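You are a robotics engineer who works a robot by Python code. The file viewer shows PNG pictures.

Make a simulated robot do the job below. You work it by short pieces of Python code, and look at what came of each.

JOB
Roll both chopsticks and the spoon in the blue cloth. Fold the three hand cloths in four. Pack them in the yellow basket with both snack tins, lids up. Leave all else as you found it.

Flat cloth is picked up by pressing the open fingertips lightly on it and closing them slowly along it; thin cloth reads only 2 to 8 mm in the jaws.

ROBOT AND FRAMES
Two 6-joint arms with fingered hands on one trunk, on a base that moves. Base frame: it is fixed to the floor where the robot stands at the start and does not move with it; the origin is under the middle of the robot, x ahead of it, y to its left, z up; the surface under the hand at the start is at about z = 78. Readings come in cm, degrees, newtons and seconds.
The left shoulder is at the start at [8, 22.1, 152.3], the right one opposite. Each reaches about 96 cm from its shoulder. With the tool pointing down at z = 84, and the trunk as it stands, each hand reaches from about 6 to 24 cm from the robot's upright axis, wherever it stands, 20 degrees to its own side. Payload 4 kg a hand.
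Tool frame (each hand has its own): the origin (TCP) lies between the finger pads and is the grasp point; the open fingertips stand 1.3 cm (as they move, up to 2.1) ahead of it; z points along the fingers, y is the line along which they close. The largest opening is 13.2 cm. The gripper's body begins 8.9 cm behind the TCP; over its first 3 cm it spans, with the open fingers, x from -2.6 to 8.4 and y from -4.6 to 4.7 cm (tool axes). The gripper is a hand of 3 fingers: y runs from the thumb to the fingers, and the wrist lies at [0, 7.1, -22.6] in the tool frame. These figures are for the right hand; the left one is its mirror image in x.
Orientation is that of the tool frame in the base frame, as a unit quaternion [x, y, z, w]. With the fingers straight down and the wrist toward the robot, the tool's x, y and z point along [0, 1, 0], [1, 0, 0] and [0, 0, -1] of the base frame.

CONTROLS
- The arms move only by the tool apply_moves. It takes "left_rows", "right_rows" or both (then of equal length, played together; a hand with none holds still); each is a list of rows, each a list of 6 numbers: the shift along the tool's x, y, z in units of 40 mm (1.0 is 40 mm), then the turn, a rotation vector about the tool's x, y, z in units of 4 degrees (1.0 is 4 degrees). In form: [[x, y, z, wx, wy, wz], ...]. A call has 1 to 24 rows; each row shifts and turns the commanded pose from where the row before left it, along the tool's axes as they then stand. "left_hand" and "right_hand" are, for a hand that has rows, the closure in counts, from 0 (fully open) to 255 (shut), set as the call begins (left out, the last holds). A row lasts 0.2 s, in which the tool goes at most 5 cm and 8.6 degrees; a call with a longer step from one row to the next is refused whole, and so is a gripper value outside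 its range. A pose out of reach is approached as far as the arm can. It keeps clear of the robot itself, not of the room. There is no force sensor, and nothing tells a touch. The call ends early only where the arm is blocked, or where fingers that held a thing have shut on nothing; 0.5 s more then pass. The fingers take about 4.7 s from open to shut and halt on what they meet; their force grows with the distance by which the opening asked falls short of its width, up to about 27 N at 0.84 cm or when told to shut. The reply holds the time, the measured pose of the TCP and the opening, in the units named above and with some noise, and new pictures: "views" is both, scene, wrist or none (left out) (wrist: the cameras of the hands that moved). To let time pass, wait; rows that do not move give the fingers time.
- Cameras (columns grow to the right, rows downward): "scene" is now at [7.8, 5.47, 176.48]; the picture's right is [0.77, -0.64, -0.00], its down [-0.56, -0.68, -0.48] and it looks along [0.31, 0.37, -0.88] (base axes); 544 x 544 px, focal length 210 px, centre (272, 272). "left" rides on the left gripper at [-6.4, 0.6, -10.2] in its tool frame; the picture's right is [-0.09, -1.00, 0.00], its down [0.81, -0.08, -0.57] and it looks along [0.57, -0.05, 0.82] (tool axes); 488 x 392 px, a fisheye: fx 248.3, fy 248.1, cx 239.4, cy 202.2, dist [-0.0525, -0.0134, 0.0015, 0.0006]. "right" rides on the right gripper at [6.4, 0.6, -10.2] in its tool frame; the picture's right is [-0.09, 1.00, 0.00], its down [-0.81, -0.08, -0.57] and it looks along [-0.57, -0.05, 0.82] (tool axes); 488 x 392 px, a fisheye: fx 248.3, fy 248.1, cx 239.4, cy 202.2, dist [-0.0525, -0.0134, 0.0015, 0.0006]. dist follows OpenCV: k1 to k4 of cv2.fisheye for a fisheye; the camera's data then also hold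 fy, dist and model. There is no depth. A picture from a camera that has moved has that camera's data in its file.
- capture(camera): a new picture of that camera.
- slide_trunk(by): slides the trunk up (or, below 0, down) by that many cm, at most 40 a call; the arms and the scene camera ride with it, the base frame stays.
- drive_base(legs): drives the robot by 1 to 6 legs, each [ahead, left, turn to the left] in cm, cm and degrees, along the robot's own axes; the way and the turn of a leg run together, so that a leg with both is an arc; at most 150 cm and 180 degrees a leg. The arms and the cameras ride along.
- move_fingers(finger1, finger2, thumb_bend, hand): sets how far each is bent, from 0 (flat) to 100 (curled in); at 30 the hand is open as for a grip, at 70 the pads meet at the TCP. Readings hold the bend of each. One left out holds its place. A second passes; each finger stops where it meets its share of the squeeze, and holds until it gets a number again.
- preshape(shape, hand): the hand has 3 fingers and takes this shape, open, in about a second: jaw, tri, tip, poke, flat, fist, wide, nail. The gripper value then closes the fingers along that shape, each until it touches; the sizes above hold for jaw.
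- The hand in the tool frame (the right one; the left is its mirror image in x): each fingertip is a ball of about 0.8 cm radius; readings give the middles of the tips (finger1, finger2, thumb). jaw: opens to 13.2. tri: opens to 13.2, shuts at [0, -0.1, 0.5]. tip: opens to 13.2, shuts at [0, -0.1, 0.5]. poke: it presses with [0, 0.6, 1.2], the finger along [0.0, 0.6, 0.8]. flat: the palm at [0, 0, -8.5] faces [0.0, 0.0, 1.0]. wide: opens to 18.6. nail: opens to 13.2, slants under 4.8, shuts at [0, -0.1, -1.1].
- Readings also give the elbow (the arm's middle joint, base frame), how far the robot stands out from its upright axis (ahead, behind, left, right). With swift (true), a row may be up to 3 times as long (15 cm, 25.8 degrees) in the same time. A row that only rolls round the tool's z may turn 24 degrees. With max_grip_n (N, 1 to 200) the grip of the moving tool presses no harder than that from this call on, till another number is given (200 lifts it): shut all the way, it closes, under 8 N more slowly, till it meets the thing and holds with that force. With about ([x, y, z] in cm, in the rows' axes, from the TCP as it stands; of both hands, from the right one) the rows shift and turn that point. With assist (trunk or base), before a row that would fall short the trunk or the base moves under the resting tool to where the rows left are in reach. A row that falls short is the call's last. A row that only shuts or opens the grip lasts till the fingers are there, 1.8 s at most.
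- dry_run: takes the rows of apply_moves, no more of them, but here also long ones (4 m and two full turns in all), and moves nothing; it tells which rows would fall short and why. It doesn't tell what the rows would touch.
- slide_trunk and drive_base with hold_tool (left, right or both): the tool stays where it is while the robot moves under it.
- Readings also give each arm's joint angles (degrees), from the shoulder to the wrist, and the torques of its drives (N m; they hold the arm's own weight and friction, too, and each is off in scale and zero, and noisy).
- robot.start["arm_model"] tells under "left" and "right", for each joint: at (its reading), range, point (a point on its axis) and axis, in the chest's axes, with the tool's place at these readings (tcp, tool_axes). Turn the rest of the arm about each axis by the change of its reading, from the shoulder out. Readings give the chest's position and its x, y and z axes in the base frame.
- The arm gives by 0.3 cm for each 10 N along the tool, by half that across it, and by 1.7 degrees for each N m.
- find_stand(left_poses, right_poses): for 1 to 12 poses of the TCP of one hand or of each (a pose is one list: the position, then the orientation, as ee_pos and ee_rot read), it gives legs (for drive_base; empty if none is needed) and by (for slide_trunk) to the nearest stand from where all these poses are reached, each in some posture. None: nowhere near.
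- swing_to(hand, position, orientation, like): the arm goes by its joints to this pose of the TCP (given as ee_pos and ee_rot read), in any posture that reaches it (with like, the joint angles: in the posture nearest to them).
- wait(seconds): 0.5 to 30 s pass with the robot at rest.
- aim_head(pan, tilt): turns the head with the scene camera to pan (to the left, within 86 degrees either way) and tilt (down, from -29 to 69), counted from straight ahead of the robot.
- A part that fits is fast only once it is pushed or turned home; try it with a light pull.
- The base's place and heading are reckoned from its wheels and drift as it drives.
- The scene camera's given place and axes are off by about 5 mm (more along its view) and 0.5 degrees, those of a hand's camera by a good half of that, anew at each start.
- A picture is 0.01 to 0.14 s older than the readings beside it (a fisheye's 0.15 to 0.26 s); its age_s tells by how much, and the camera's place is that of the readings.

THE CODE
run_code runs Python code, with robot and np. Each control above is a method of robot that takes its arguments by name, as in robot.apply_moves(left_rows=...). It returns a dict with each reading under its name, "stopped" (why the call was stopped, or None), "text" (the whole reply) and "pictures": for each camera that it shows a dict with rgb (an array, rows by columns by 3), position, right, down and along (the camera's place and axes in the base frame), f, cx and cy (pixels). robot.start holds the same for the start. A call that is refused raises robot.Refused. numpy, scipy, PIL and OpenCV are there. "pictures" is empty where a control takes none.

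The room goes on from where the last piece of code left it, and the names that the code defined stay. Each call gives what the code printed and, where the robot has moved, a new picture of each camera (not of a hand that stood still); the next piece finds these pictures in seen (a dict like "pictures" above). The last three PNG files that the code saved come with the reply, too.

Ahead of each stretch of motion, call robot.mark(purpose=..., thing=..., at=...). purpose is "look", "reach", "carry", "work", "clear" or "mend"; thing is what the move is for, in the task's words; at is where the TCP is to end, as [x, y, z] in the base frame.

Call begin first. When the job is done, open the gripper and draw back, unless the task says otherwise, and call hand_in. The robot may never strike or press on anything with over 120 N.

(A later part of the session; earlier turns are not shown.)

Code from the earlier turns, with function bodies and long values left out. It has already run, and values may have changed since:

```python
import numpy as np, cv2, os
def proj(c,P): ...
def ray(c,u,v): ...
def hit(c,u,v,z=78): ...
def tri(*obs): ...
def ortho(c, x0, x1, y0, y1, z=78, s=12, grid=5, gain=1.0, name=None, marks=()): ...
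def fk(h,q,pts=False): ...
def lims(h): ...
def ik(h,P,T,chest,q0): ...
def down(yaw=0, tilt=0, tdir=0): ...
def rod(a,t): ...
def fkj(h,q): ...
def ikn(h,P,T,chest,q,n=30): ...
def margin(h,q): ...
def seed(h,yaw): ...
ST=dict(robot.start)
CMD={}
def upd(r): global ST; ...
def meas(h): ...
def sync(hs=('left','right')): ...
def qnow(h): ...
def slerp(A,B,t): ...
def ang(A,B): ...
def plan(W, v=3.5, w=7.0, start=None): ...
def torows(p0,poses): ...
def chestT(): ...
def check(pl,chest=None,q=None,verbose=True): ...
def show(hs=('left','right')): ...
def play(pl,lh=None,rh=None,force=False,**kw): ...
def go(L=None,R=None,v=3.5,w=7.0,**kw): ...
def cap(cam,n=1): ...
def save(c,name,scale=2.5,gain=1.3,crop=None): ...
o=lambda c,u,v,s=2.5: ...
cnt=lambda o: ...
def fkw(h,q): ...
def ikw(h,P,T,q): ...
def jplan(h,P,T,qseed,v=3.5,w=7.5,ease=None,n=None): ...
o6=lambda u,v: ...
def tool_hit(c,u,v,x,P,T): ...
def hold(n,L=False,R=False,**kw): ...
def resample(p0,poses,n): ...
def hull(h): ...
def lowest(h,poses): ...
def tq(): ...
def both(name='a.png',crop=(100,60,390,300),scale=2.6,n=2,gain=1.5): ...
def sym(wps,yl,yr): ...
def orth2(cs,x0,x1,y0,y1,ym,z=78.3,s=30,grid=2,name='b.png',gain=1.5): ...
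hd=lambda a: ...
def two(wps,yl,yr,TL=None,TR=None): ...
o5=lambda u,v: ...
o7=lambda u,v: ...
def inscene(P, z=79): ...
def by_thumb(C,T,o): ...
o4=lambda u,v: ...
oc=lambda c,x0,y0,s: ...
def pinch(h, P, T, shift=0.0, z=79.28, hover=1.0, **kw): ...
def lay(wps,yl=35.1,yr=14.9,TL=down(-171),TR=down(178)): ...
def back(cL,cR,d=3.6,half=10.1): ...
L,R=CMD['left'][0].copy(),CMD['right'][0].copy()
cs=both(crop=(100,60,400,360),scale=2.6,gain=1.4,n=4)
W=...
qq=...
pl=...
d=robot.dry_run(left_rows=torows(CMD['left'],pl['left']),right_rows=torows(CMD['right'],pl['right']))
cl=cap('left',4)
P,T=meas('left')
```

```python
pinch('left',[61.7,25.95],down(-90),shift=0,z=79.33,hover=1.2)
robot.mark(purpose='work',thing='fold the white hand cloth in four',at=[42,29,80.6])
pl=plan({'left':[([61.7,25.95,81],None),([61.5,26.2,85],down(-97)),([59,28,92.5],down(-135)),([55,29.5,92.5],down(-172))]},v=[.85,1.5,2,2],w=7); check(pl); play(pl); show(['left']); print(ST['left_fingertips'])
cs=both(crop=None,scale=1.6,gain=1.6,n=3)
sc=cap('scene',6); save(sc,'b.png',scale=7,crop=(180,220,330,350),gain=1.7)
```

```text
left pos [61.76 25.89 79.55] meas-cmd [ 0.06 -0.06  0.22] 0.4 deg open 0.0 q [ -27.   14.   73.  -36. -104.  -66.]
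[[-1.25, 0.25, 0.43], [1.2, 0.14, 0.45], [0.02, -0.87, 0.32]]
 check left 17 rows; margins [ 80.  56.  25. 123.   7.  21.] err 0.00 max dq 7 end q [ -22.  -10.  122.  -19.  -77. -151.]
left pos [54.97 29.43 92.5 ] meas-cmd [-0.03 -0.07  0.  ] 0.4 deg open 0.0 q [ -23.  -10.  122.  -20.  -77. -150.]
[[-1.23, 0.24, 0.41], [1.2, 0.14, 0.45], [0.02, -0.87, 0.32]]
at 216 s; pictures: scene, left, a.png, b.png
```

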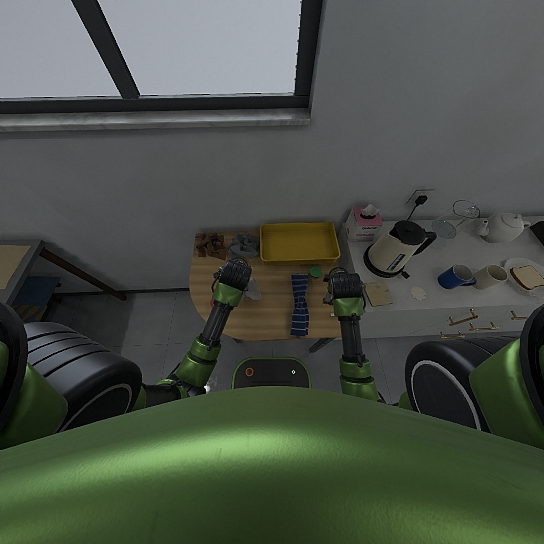

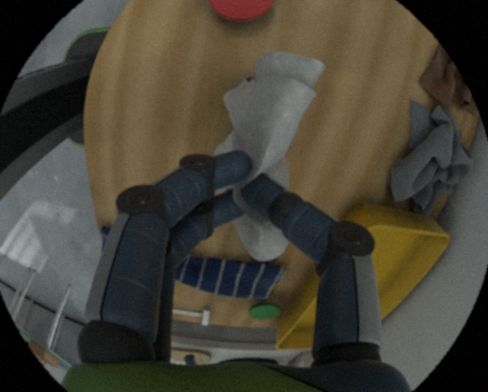

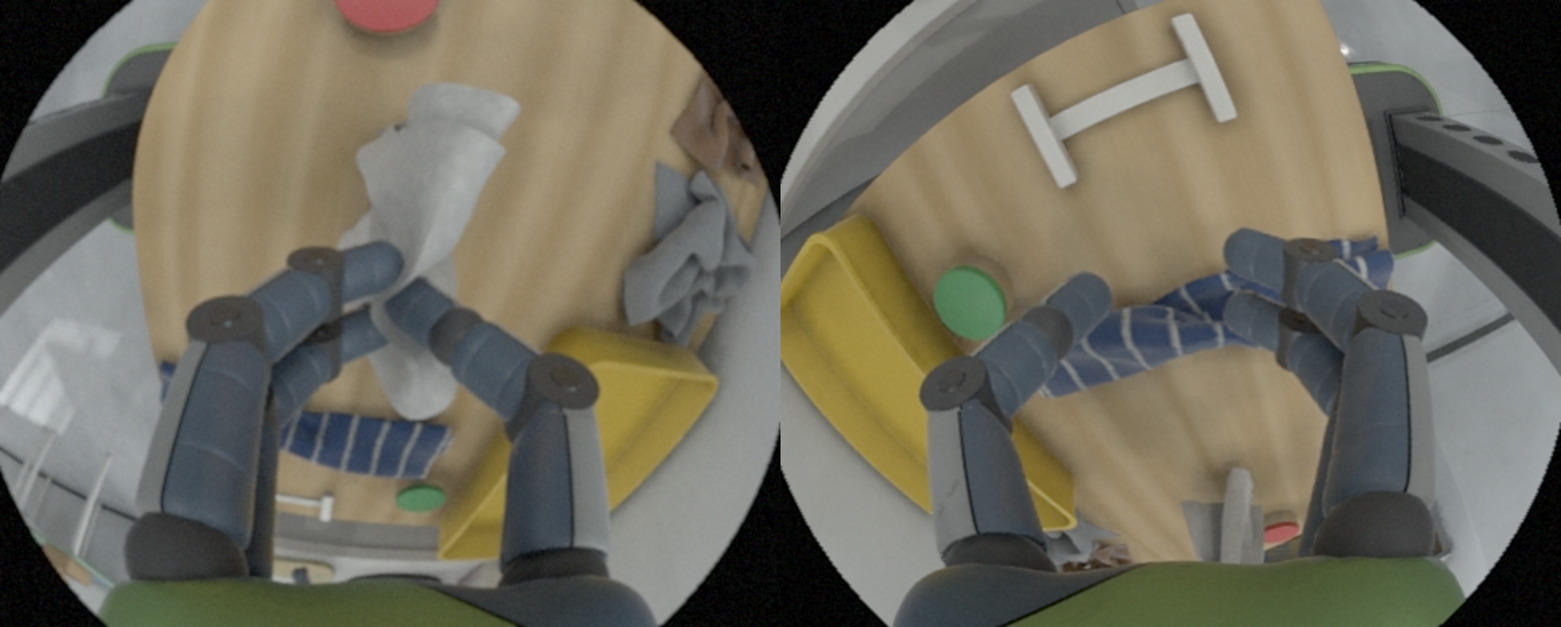

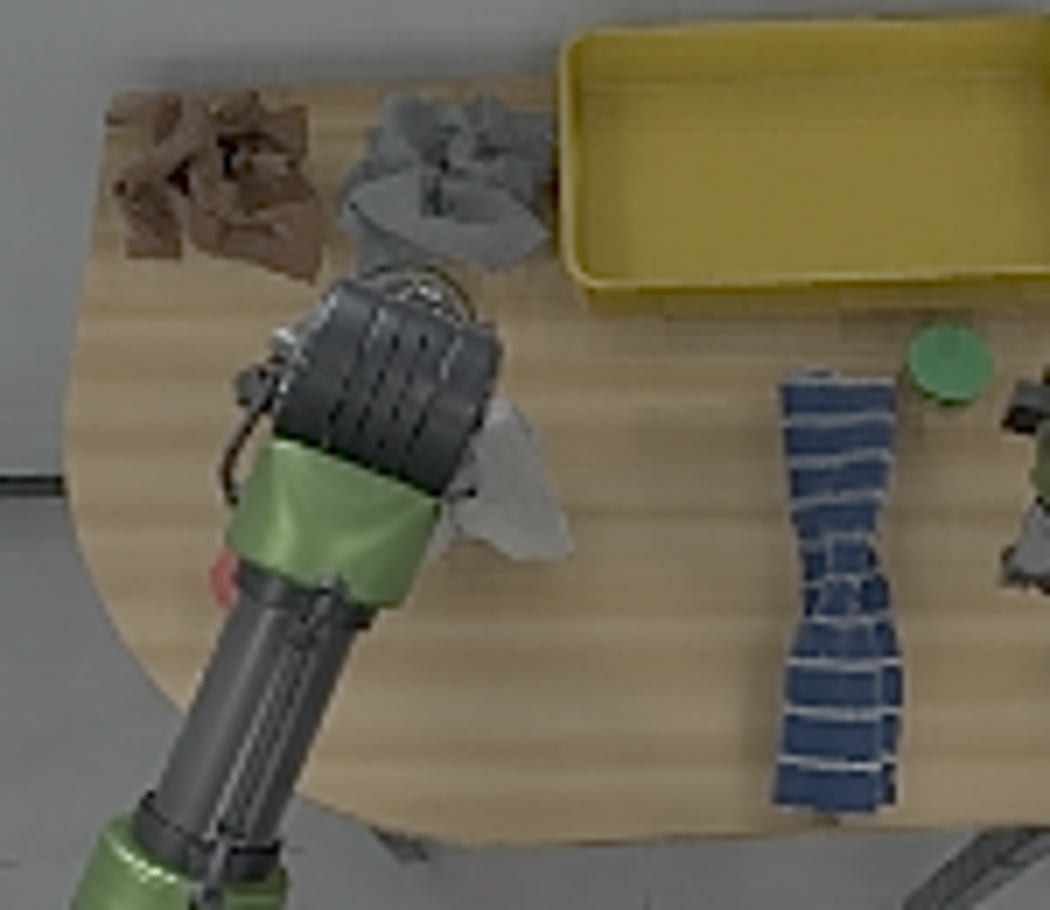

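```python
cl=cap('left',6); cr=cap('right',8)
save(cl,'a.png',scale=5,crop=(190,30,350,280),gain=1.5)
save(cr,'b.png',scale=9,crop=(235,275,335,365),gain=1.7)
```

```text
at 219 s; pictures: a.png, b.png
```

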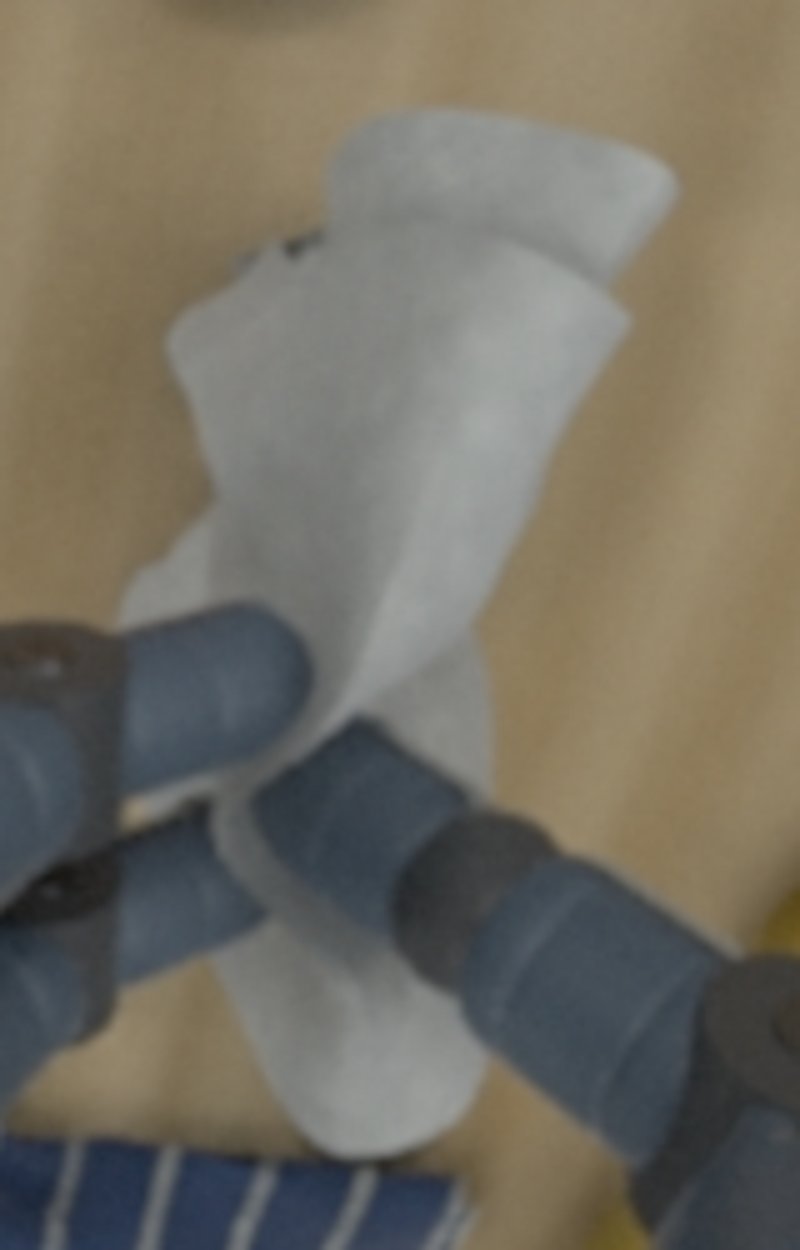

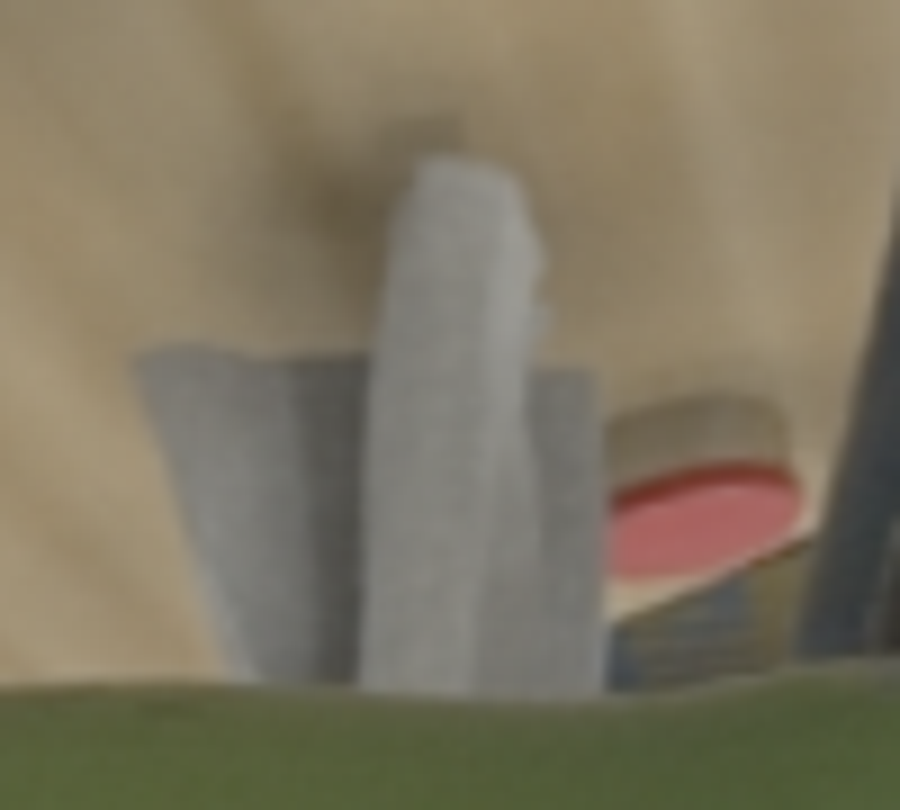

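```python
pl=plan({'left':[([54,29.5,89.3],down(-178,6,182)),([49.5,29.3,85.3],down(180,24,180)),([44.5,29,81.6],down(180,42,180)),([42.5,29,80.4],down(180,46,180))]},v=[1.6,1.6,1.6,.9],w=6); check(pl)
d=robot.dry_run(left_rows=torows(CMD['left'],pl['left'])); print(d['text'][:200]); assert 'every row' in d['text']
play(pl); show(['left'])
cs=both(crop=None,scale=1.6,gain=1.6,n=3)
sc=cap('scene',8); ortho(sc,34,64,12,46,z=78.6,s=30,gain=1.6,grid=2,name='b.png')
```

```text
check left 14 rows; margins [26. 31. 26. 73. 34. 20.] err 0.01 max dq 15 end q [-81. -33.  96. -90. -81. -63.]
every row is in reach
left fingertips at the last pose, as now bent (base frame): [[42.6, 30.2, 79.9], [42.6, 27.8, 79.8], [43.3, 29.0, 80.8]]
left pos [42.43 29.04 80.34] meas-cmd [-0.07  0.04 -0.06] 0.3 deg open 0.0 q [-83. -33.  96. -90. -83. -63.]
at 226 s; pictures: scene, left, a.png, b.png
```

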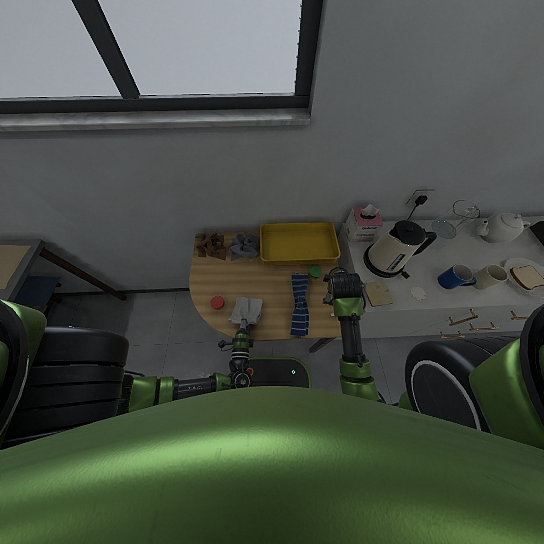

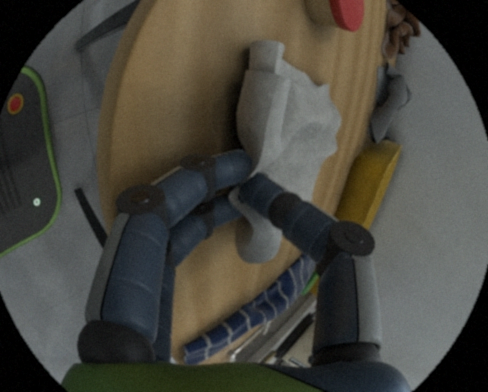

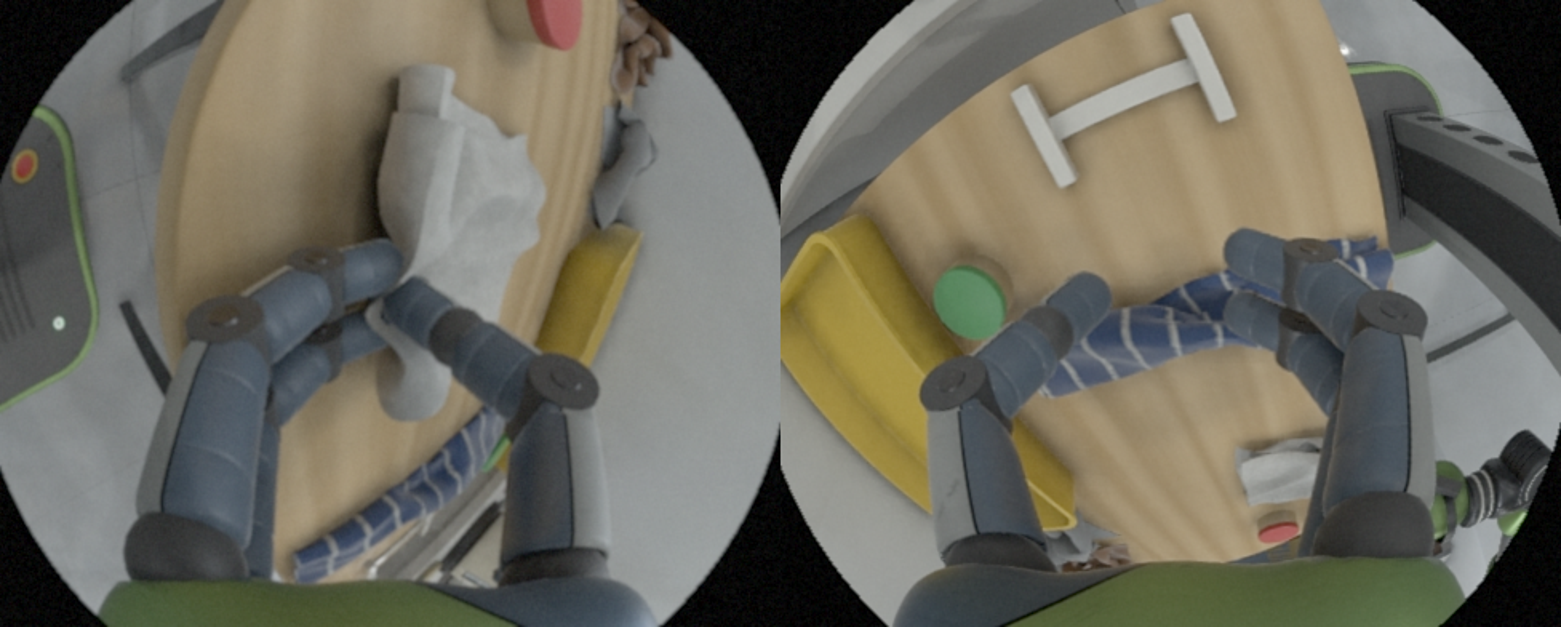

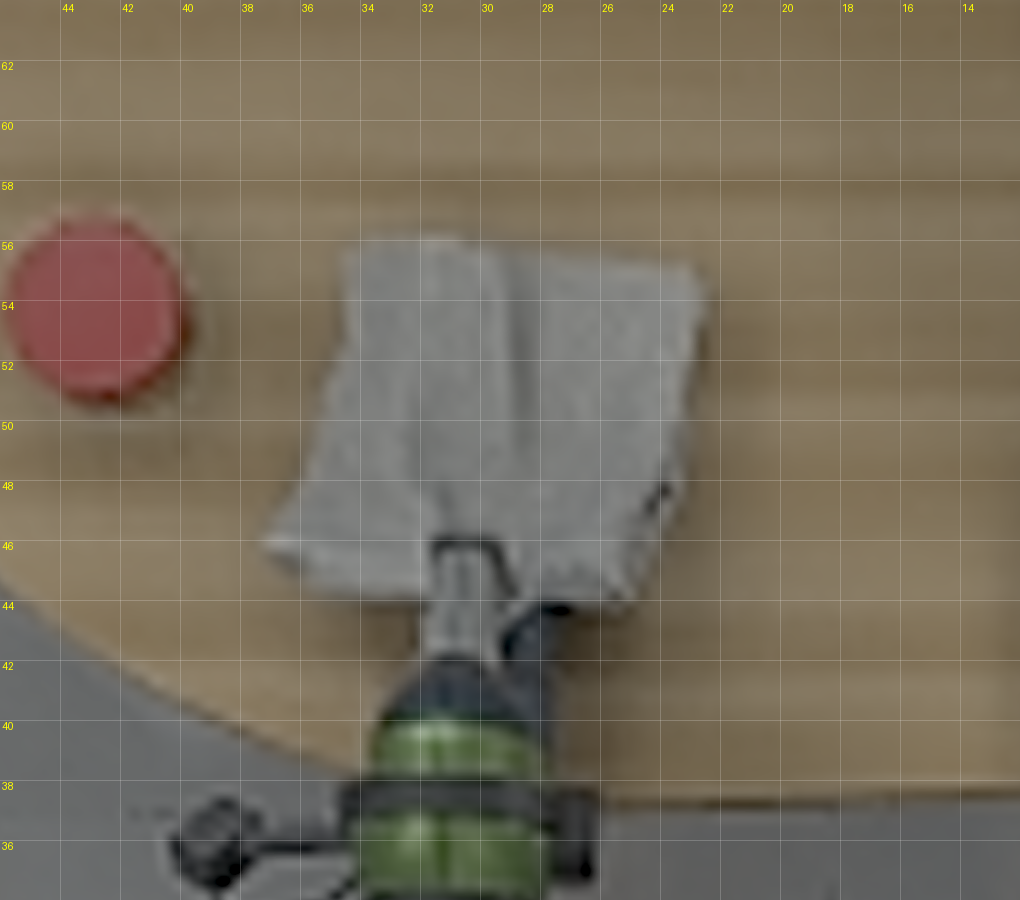

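```python
robot.mark(purpose='clear',thing='the white hand cloth',at=[39,29,84])
P,T=CMD['left']
go(L=[(P-0.8*T[:,1],None)],v=.27,lh=cnt(2.2))
P=CMD['left'][0]
go(L=[(P+[-3.2,0,.6],None),(P+[-3.5,0,3.5],down(180,36,180))],v=[1.1,1.6])
robot.mark(purpose='reach',thing='corner of the grey hand cloth',at=[75.5,36.5,79.3])
pl=plan({'left':[([48,32,91],down(-172))]},v=2.5,w=7); check(pl); play(pl); show(['left'])
cs=both(crop=None,scale=1.6,gain=1.6,n=4)
ortho(cs['left'],36,62,16,44,z=78.8,s=38,gain=1.3,grid=2,name='b.png')
```

```text
check left 6 rows; margins [37. 26. 18. 91. 42. 23.] err 0.00 max dq 17 end q [ -23.  -22.  129.  -20.  -73. -149.]
left pos [47.93 31.99 91.01] meas-cmd [-0.07 -0.01  0.01] 0.2 deg open 2.38 q [ -24.  -23.  130.  -21.  -73. -148.]
at 230 s; pictures: scene, left, a.png, b.png
```

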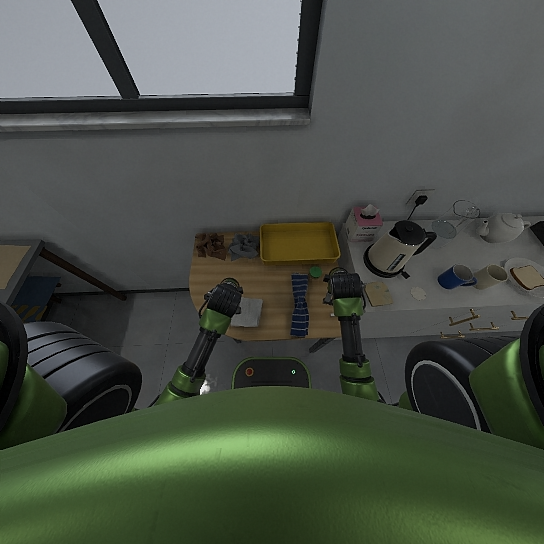

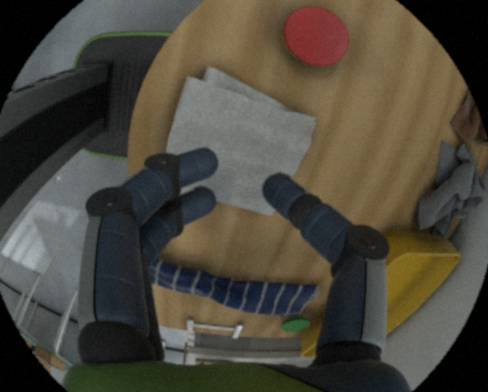

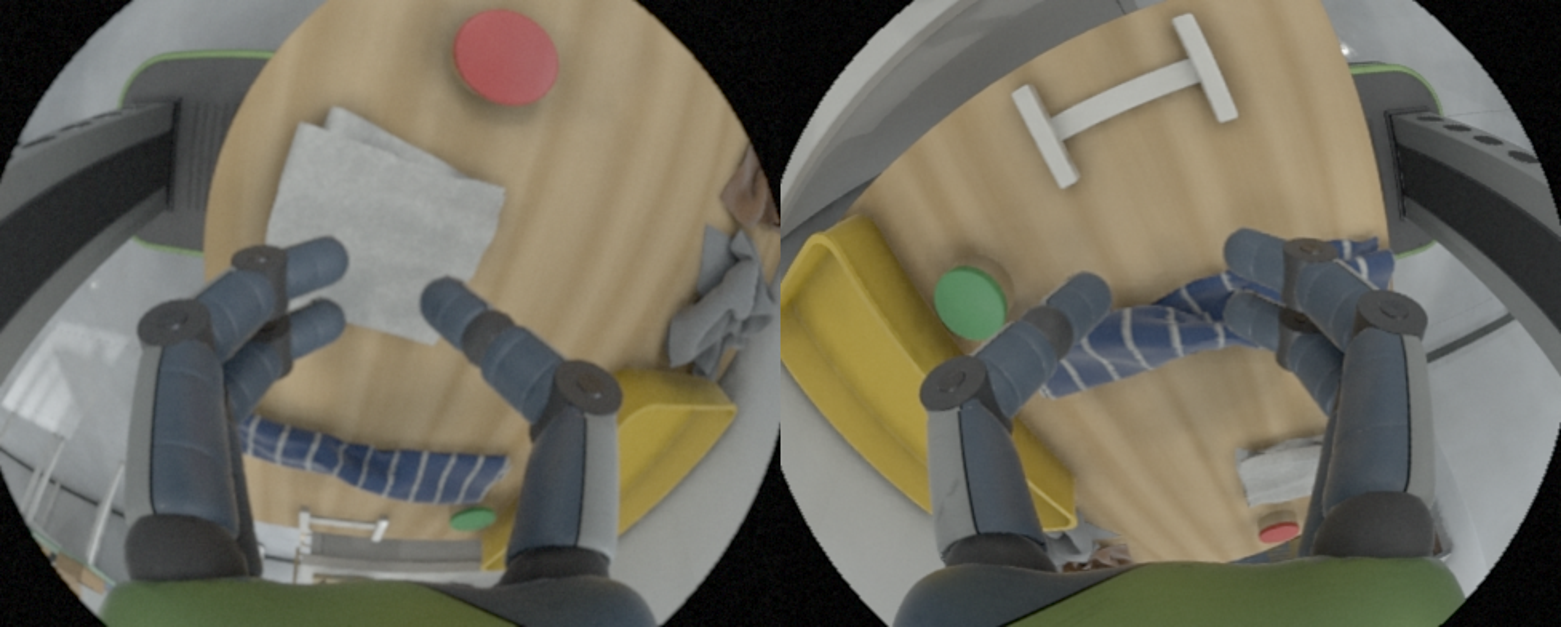

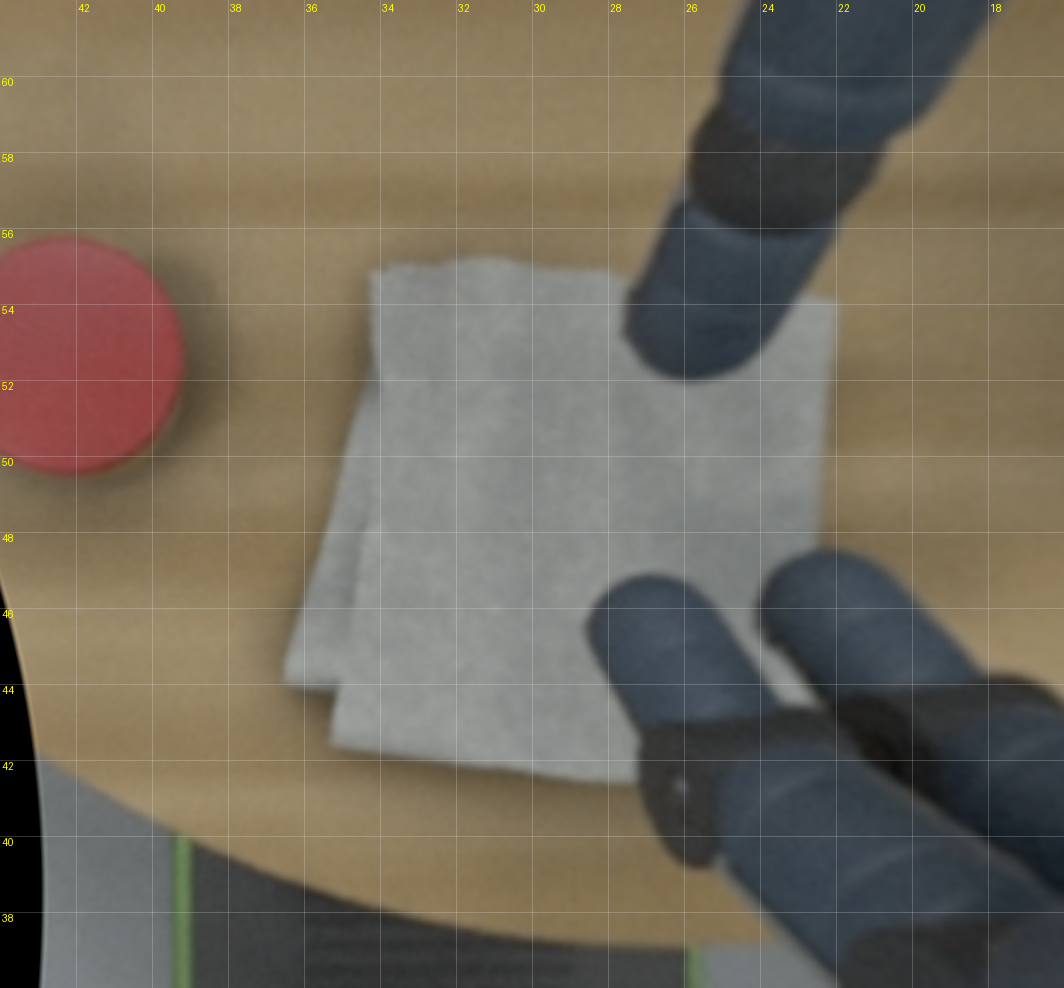

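```python
pl=plan({'left':[([73,37,87],down(-160))]},v=3.5,w=7); check(pl); play(pl,lh=cnt(2.6)); show(['left'])
cl=cap('left',5); CL5=cl; save(cl,'a.png',scale=2.6,gain=1.8)
ortho(cl,68,94,20,60,z=78.3,s=32,gain=1.8,grid=2,name='b.png',marks=[meas('left')[0]])
sc=cap('scene',8); ortho(sc,34,96,-16,62,z=79,s=16,gain=1.8,grid=5,name='c.png')
```

```text
check left 8 rows; margins [ 88.  48.  22. 145.  43.  19.] err 0.00 max dq 7 end q [  -7.   14.   85.  -19.  -64. -150.]
left pos [72.94 37.04 87.  ] meas-cmd [-0.06  0.04  0.  ] 0.4 deg open 2.69 q [  -7.   13.   87.  -19.  -64. -150.]
at 232 s; pictures: scene, left, a.png, b.png, c.png
```

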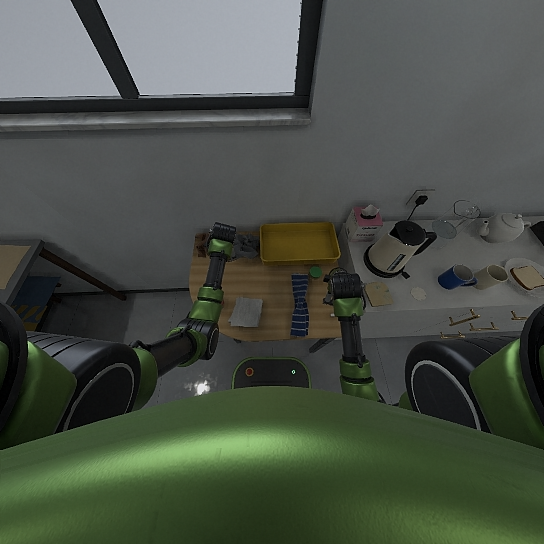

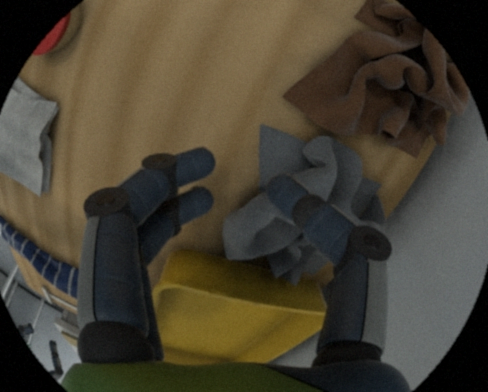

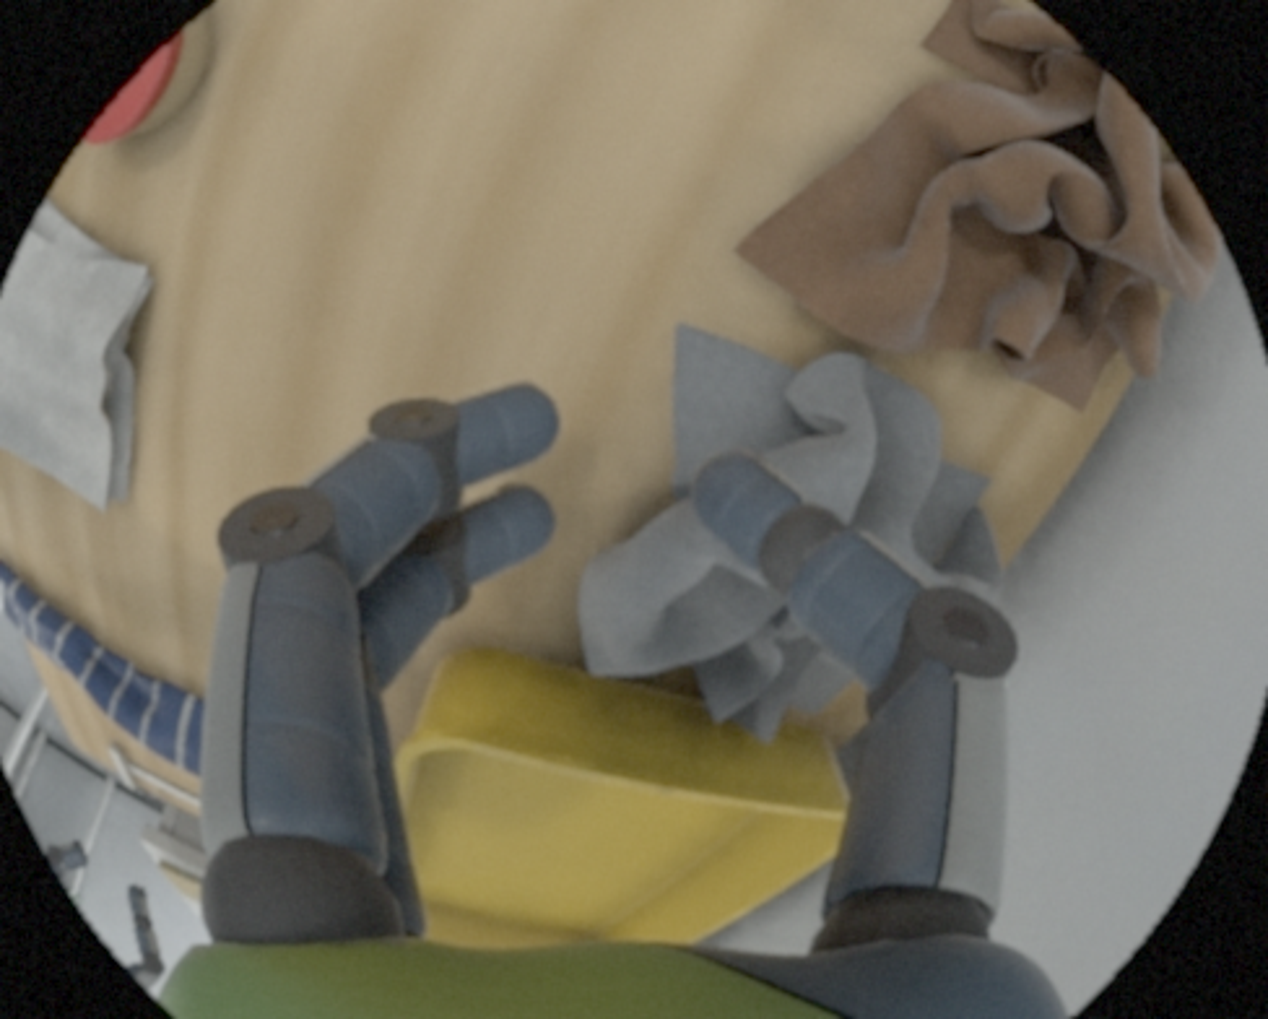

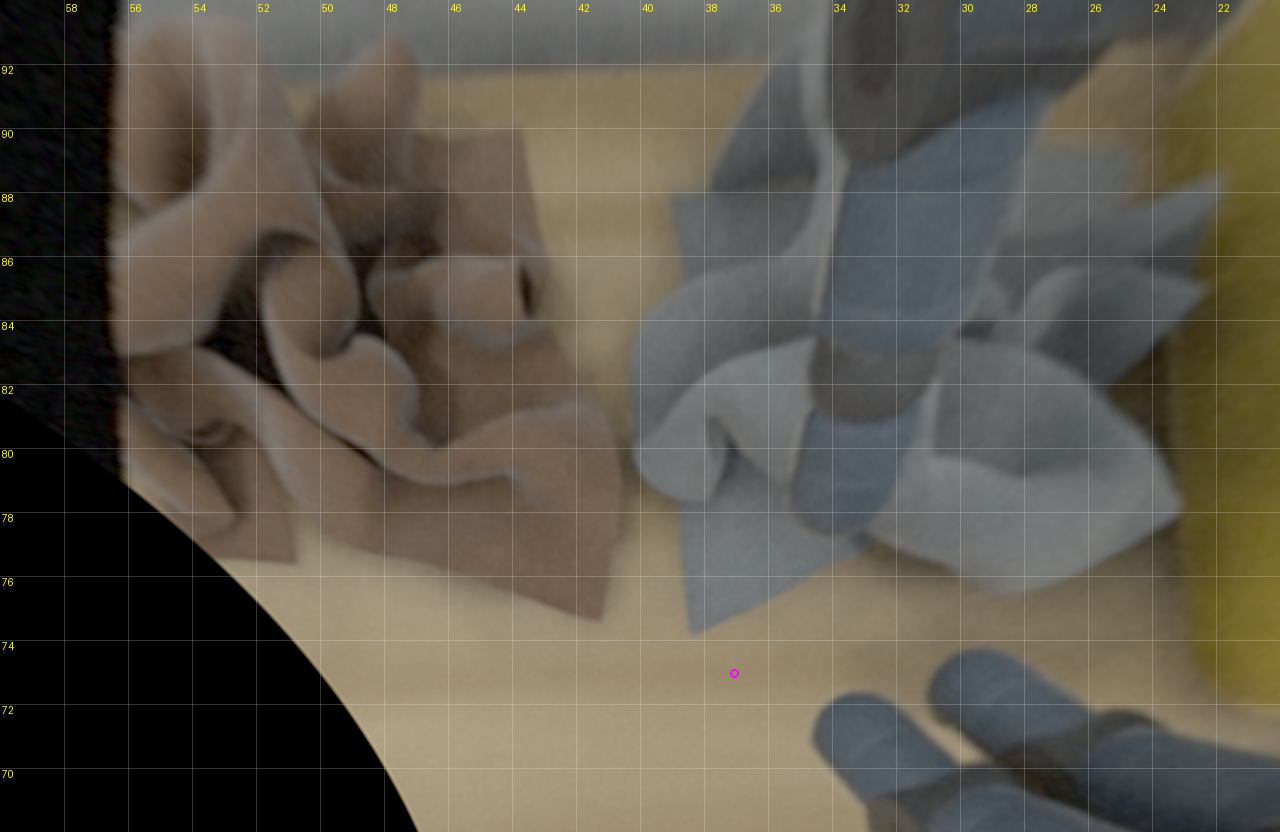

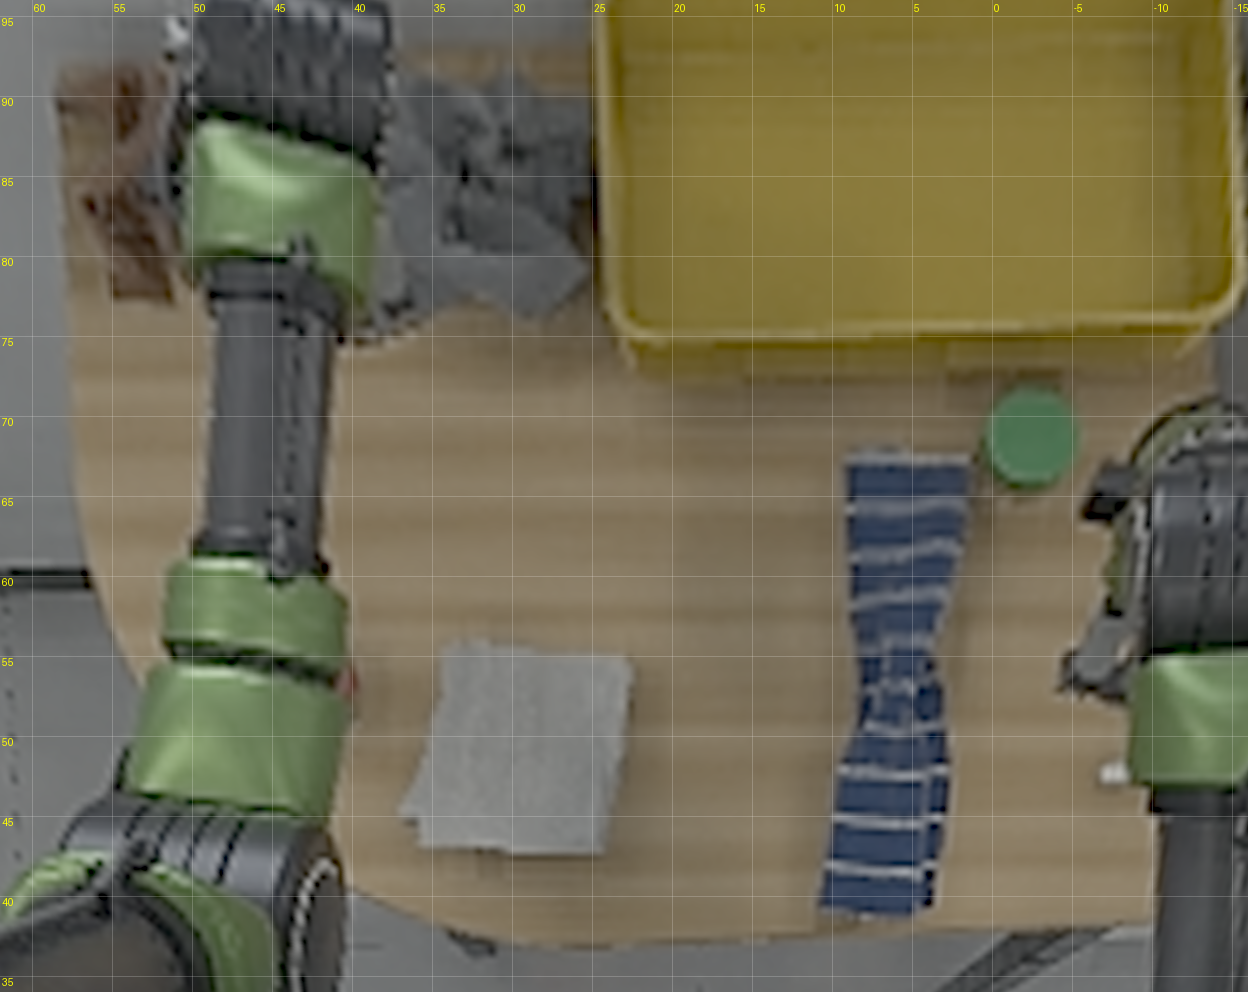

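```python
yw=-158; F=np.array([75.2,36.55,0]); P=F-1.78*hd(yw)
robot.mark(purpose='reach',thing='corner of the grey hand cloth',at=[float(P[0]),float(P[1]),79.3])
go(L=[([P[0]-1.5,P[1]-.4,82],down(yw)),([P[0]-.6,P[1]-.2,80.3],None)],v=[2,1.2],lh=cnt(1.95))
pinch('left',P,down(yw),shift=.6,hover=.6)
robot.mark(purpose='work',thing='shake out the grey hand cloth',at=[68,40,99])
P=CMD['left'][0]
go(L=[(P+[-1,0,1.3],None),(P+[-3,.3,7],None),([69,39,99],None)],v=[.9,1.8,2.3]); show(['left']); print(ST['left_fingertips'])
cs=both(crop=None,scale=1.6,gain=1.8,n=3)
sc=cap('scene',6); save(sc,'b.png',scale=7,crop=(180,210,330,340),gain=1.8)
```

```text
left pos [76.41 36.94 79.63] meas-cmd [ 0.12 -0.05  0.35] 0.6 deg open 0.0 q [  -7.   20.   65.  -24.  -50. -141.]
[[-1.22, 0.72, 0.6], [1.18, 0.62, 0.69], [0.03, -0.89, 0.52]]
left pos [68.92 38.99 98.96] meas-cmd [-0.08 -0.01 -0.04] 0.4 deg open 0.0 q [  -5.   11.  110.  -17.  -84. -157.]
[[-1.22, 0.25, 0.31], [1.13, 0.34, 0.4], [0.0, -0.27, 0.11]]
at 239 s; pictures: scene, left, a.png, b.png
```

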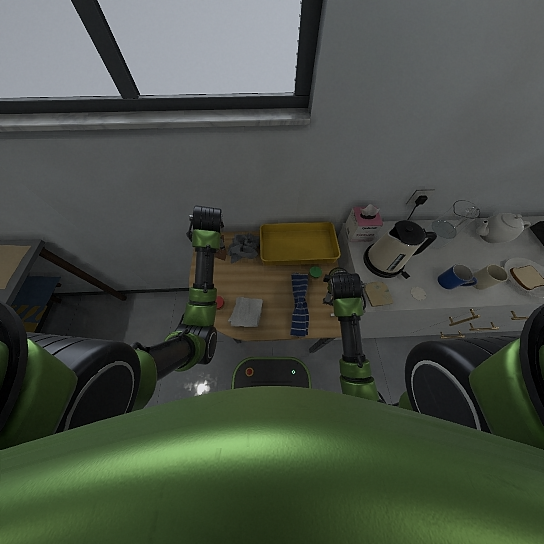

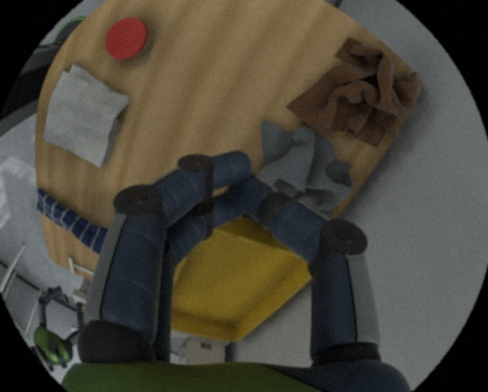

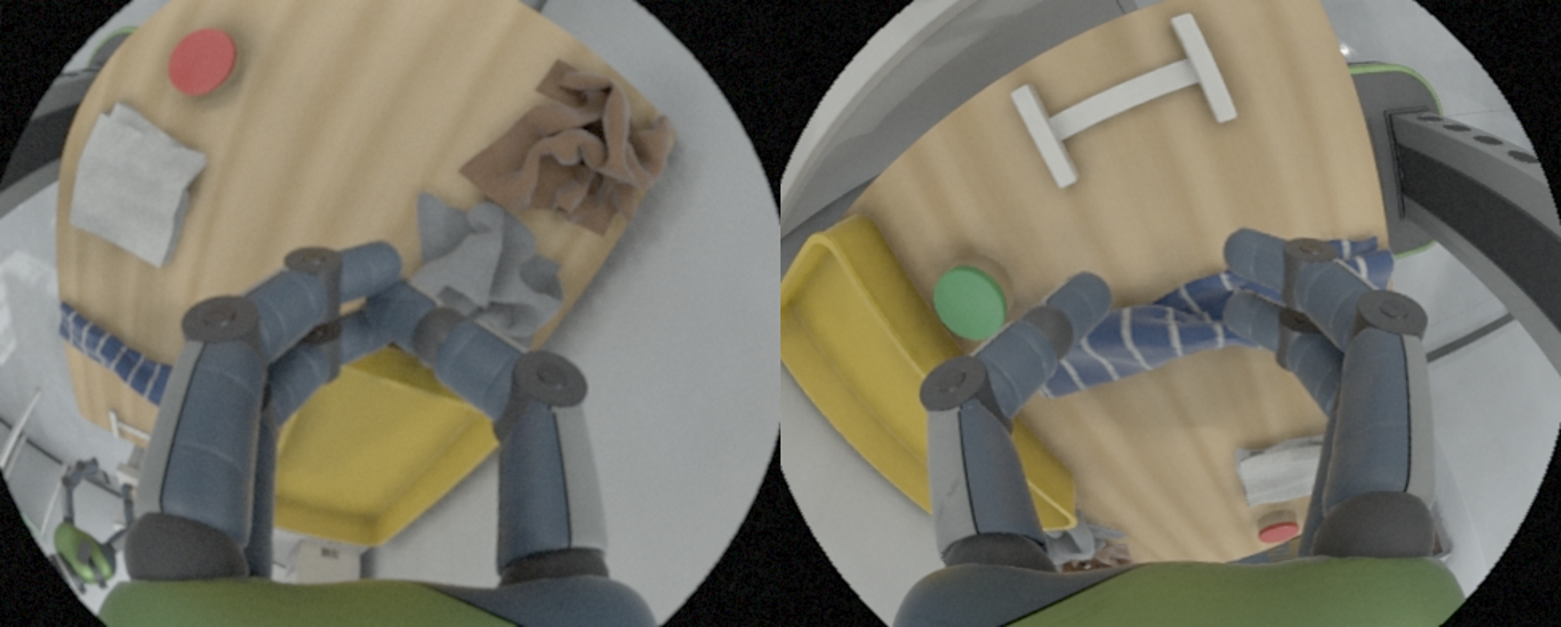

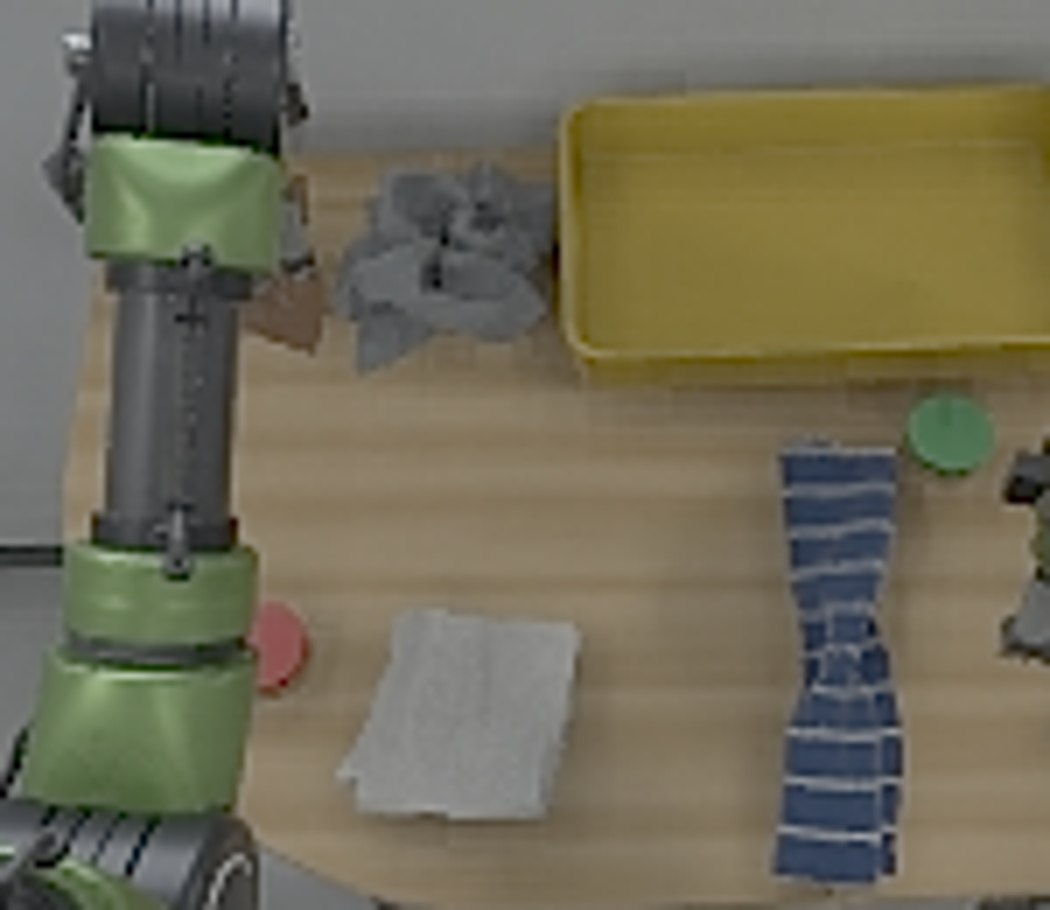

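```python
robot.mark(purpose='mend',thing='corner of the grey hand cloth',at=[76.3,37.2,79.3])
go(L=[([73.5,36.5,84],down(-158))],v=3,lh=cnt(2.7)); show(['left'])
cl=cap('left',4)
ortho(cl,68,86,28,46,z=78.2,s=50,gain=1.9,grid=1,name='b.png',marks=[meas('left')[0]])
```

```text
left pos [73.44 36.52 83.96] meas-cmd [-0.06  0.02 -0.04] 0.4 deg open 2.83 q [  -8.   14.   80.  -22.  -60. -145.]
at 242 s; pictures: scene, left, b.png
```

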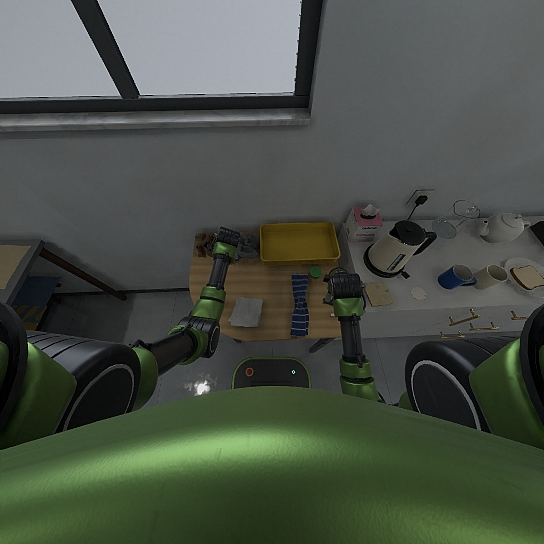

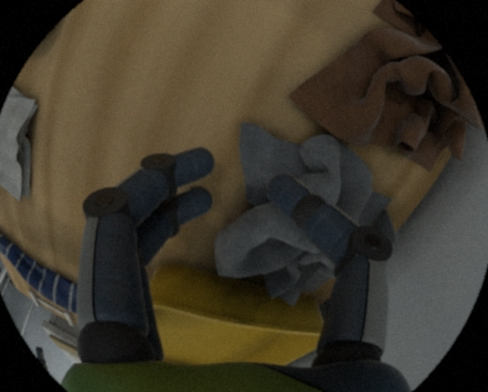

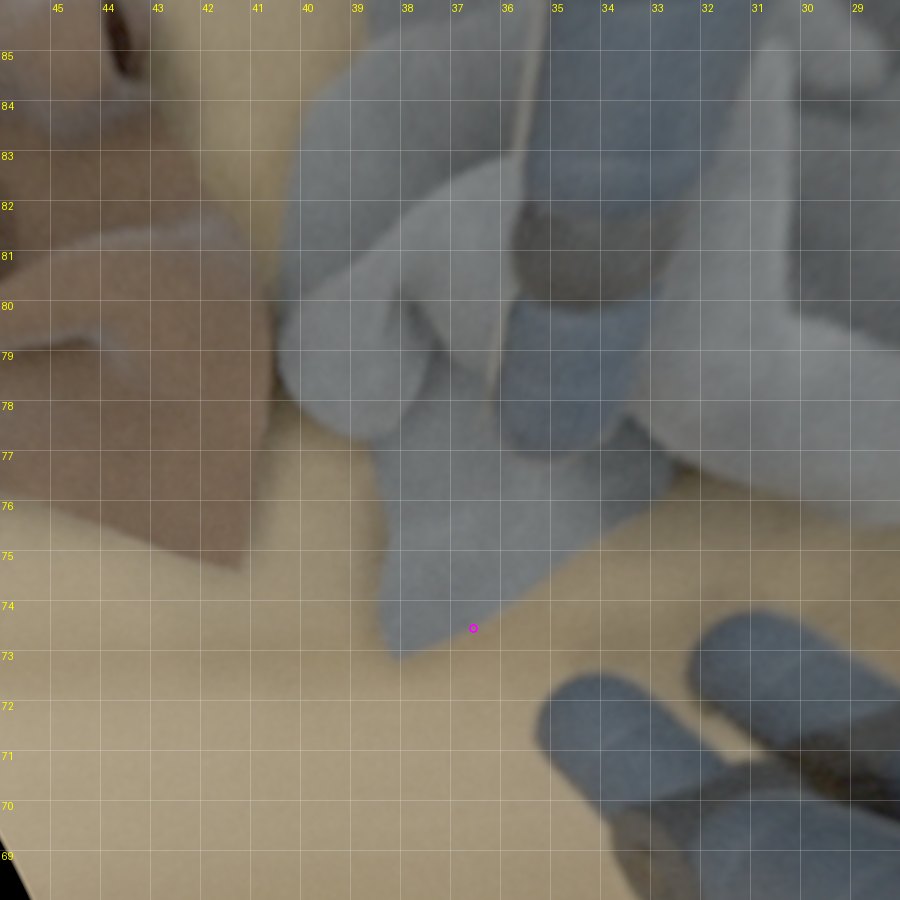

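```python
yw=-167; F=np.array([74.45,36.3,0]); P=F-2.1*hd(yw)
go(L=[([P[0]-1.0,P[1]-.2,81.3],down(yw))],v=1.8,lh=cnt(2.55))
pinch('left',P,down(yw),shift=-1.0,hover=.7)
robot.mark(purpose='work',thing='shake out the grey hand cloth',at=[69,39,99])
P=CMD['left'][0]
go(L=[(P+[-.8,0,1.3],None),(P+[-1.6,.1,3],None)],v=[.8,1.2]); print(ST['left_fingertips'])
cl=cap('left',2); save(cl,'a.png',scale=4,crop=(140,80,380,300),gain=1.9)
```

```text
left pos [77.62 37.02 79.69] meas-cmd [0.15 0.02 0.41] 0.2 deg open 0.0 q [  -5.   22.   62.  -16.  -46. -154.]
[[-1.26, 0.74, 0.61], [1.16, 0.79, 0.63], [0.05, -0.85, 0.55]]
[[-1.2, 0.24, 0.42], [1.14, 0.63, 0.41], [-0.06, -0.46, 0.45]]
at 246 s; pictures: scene, left, a.png
```

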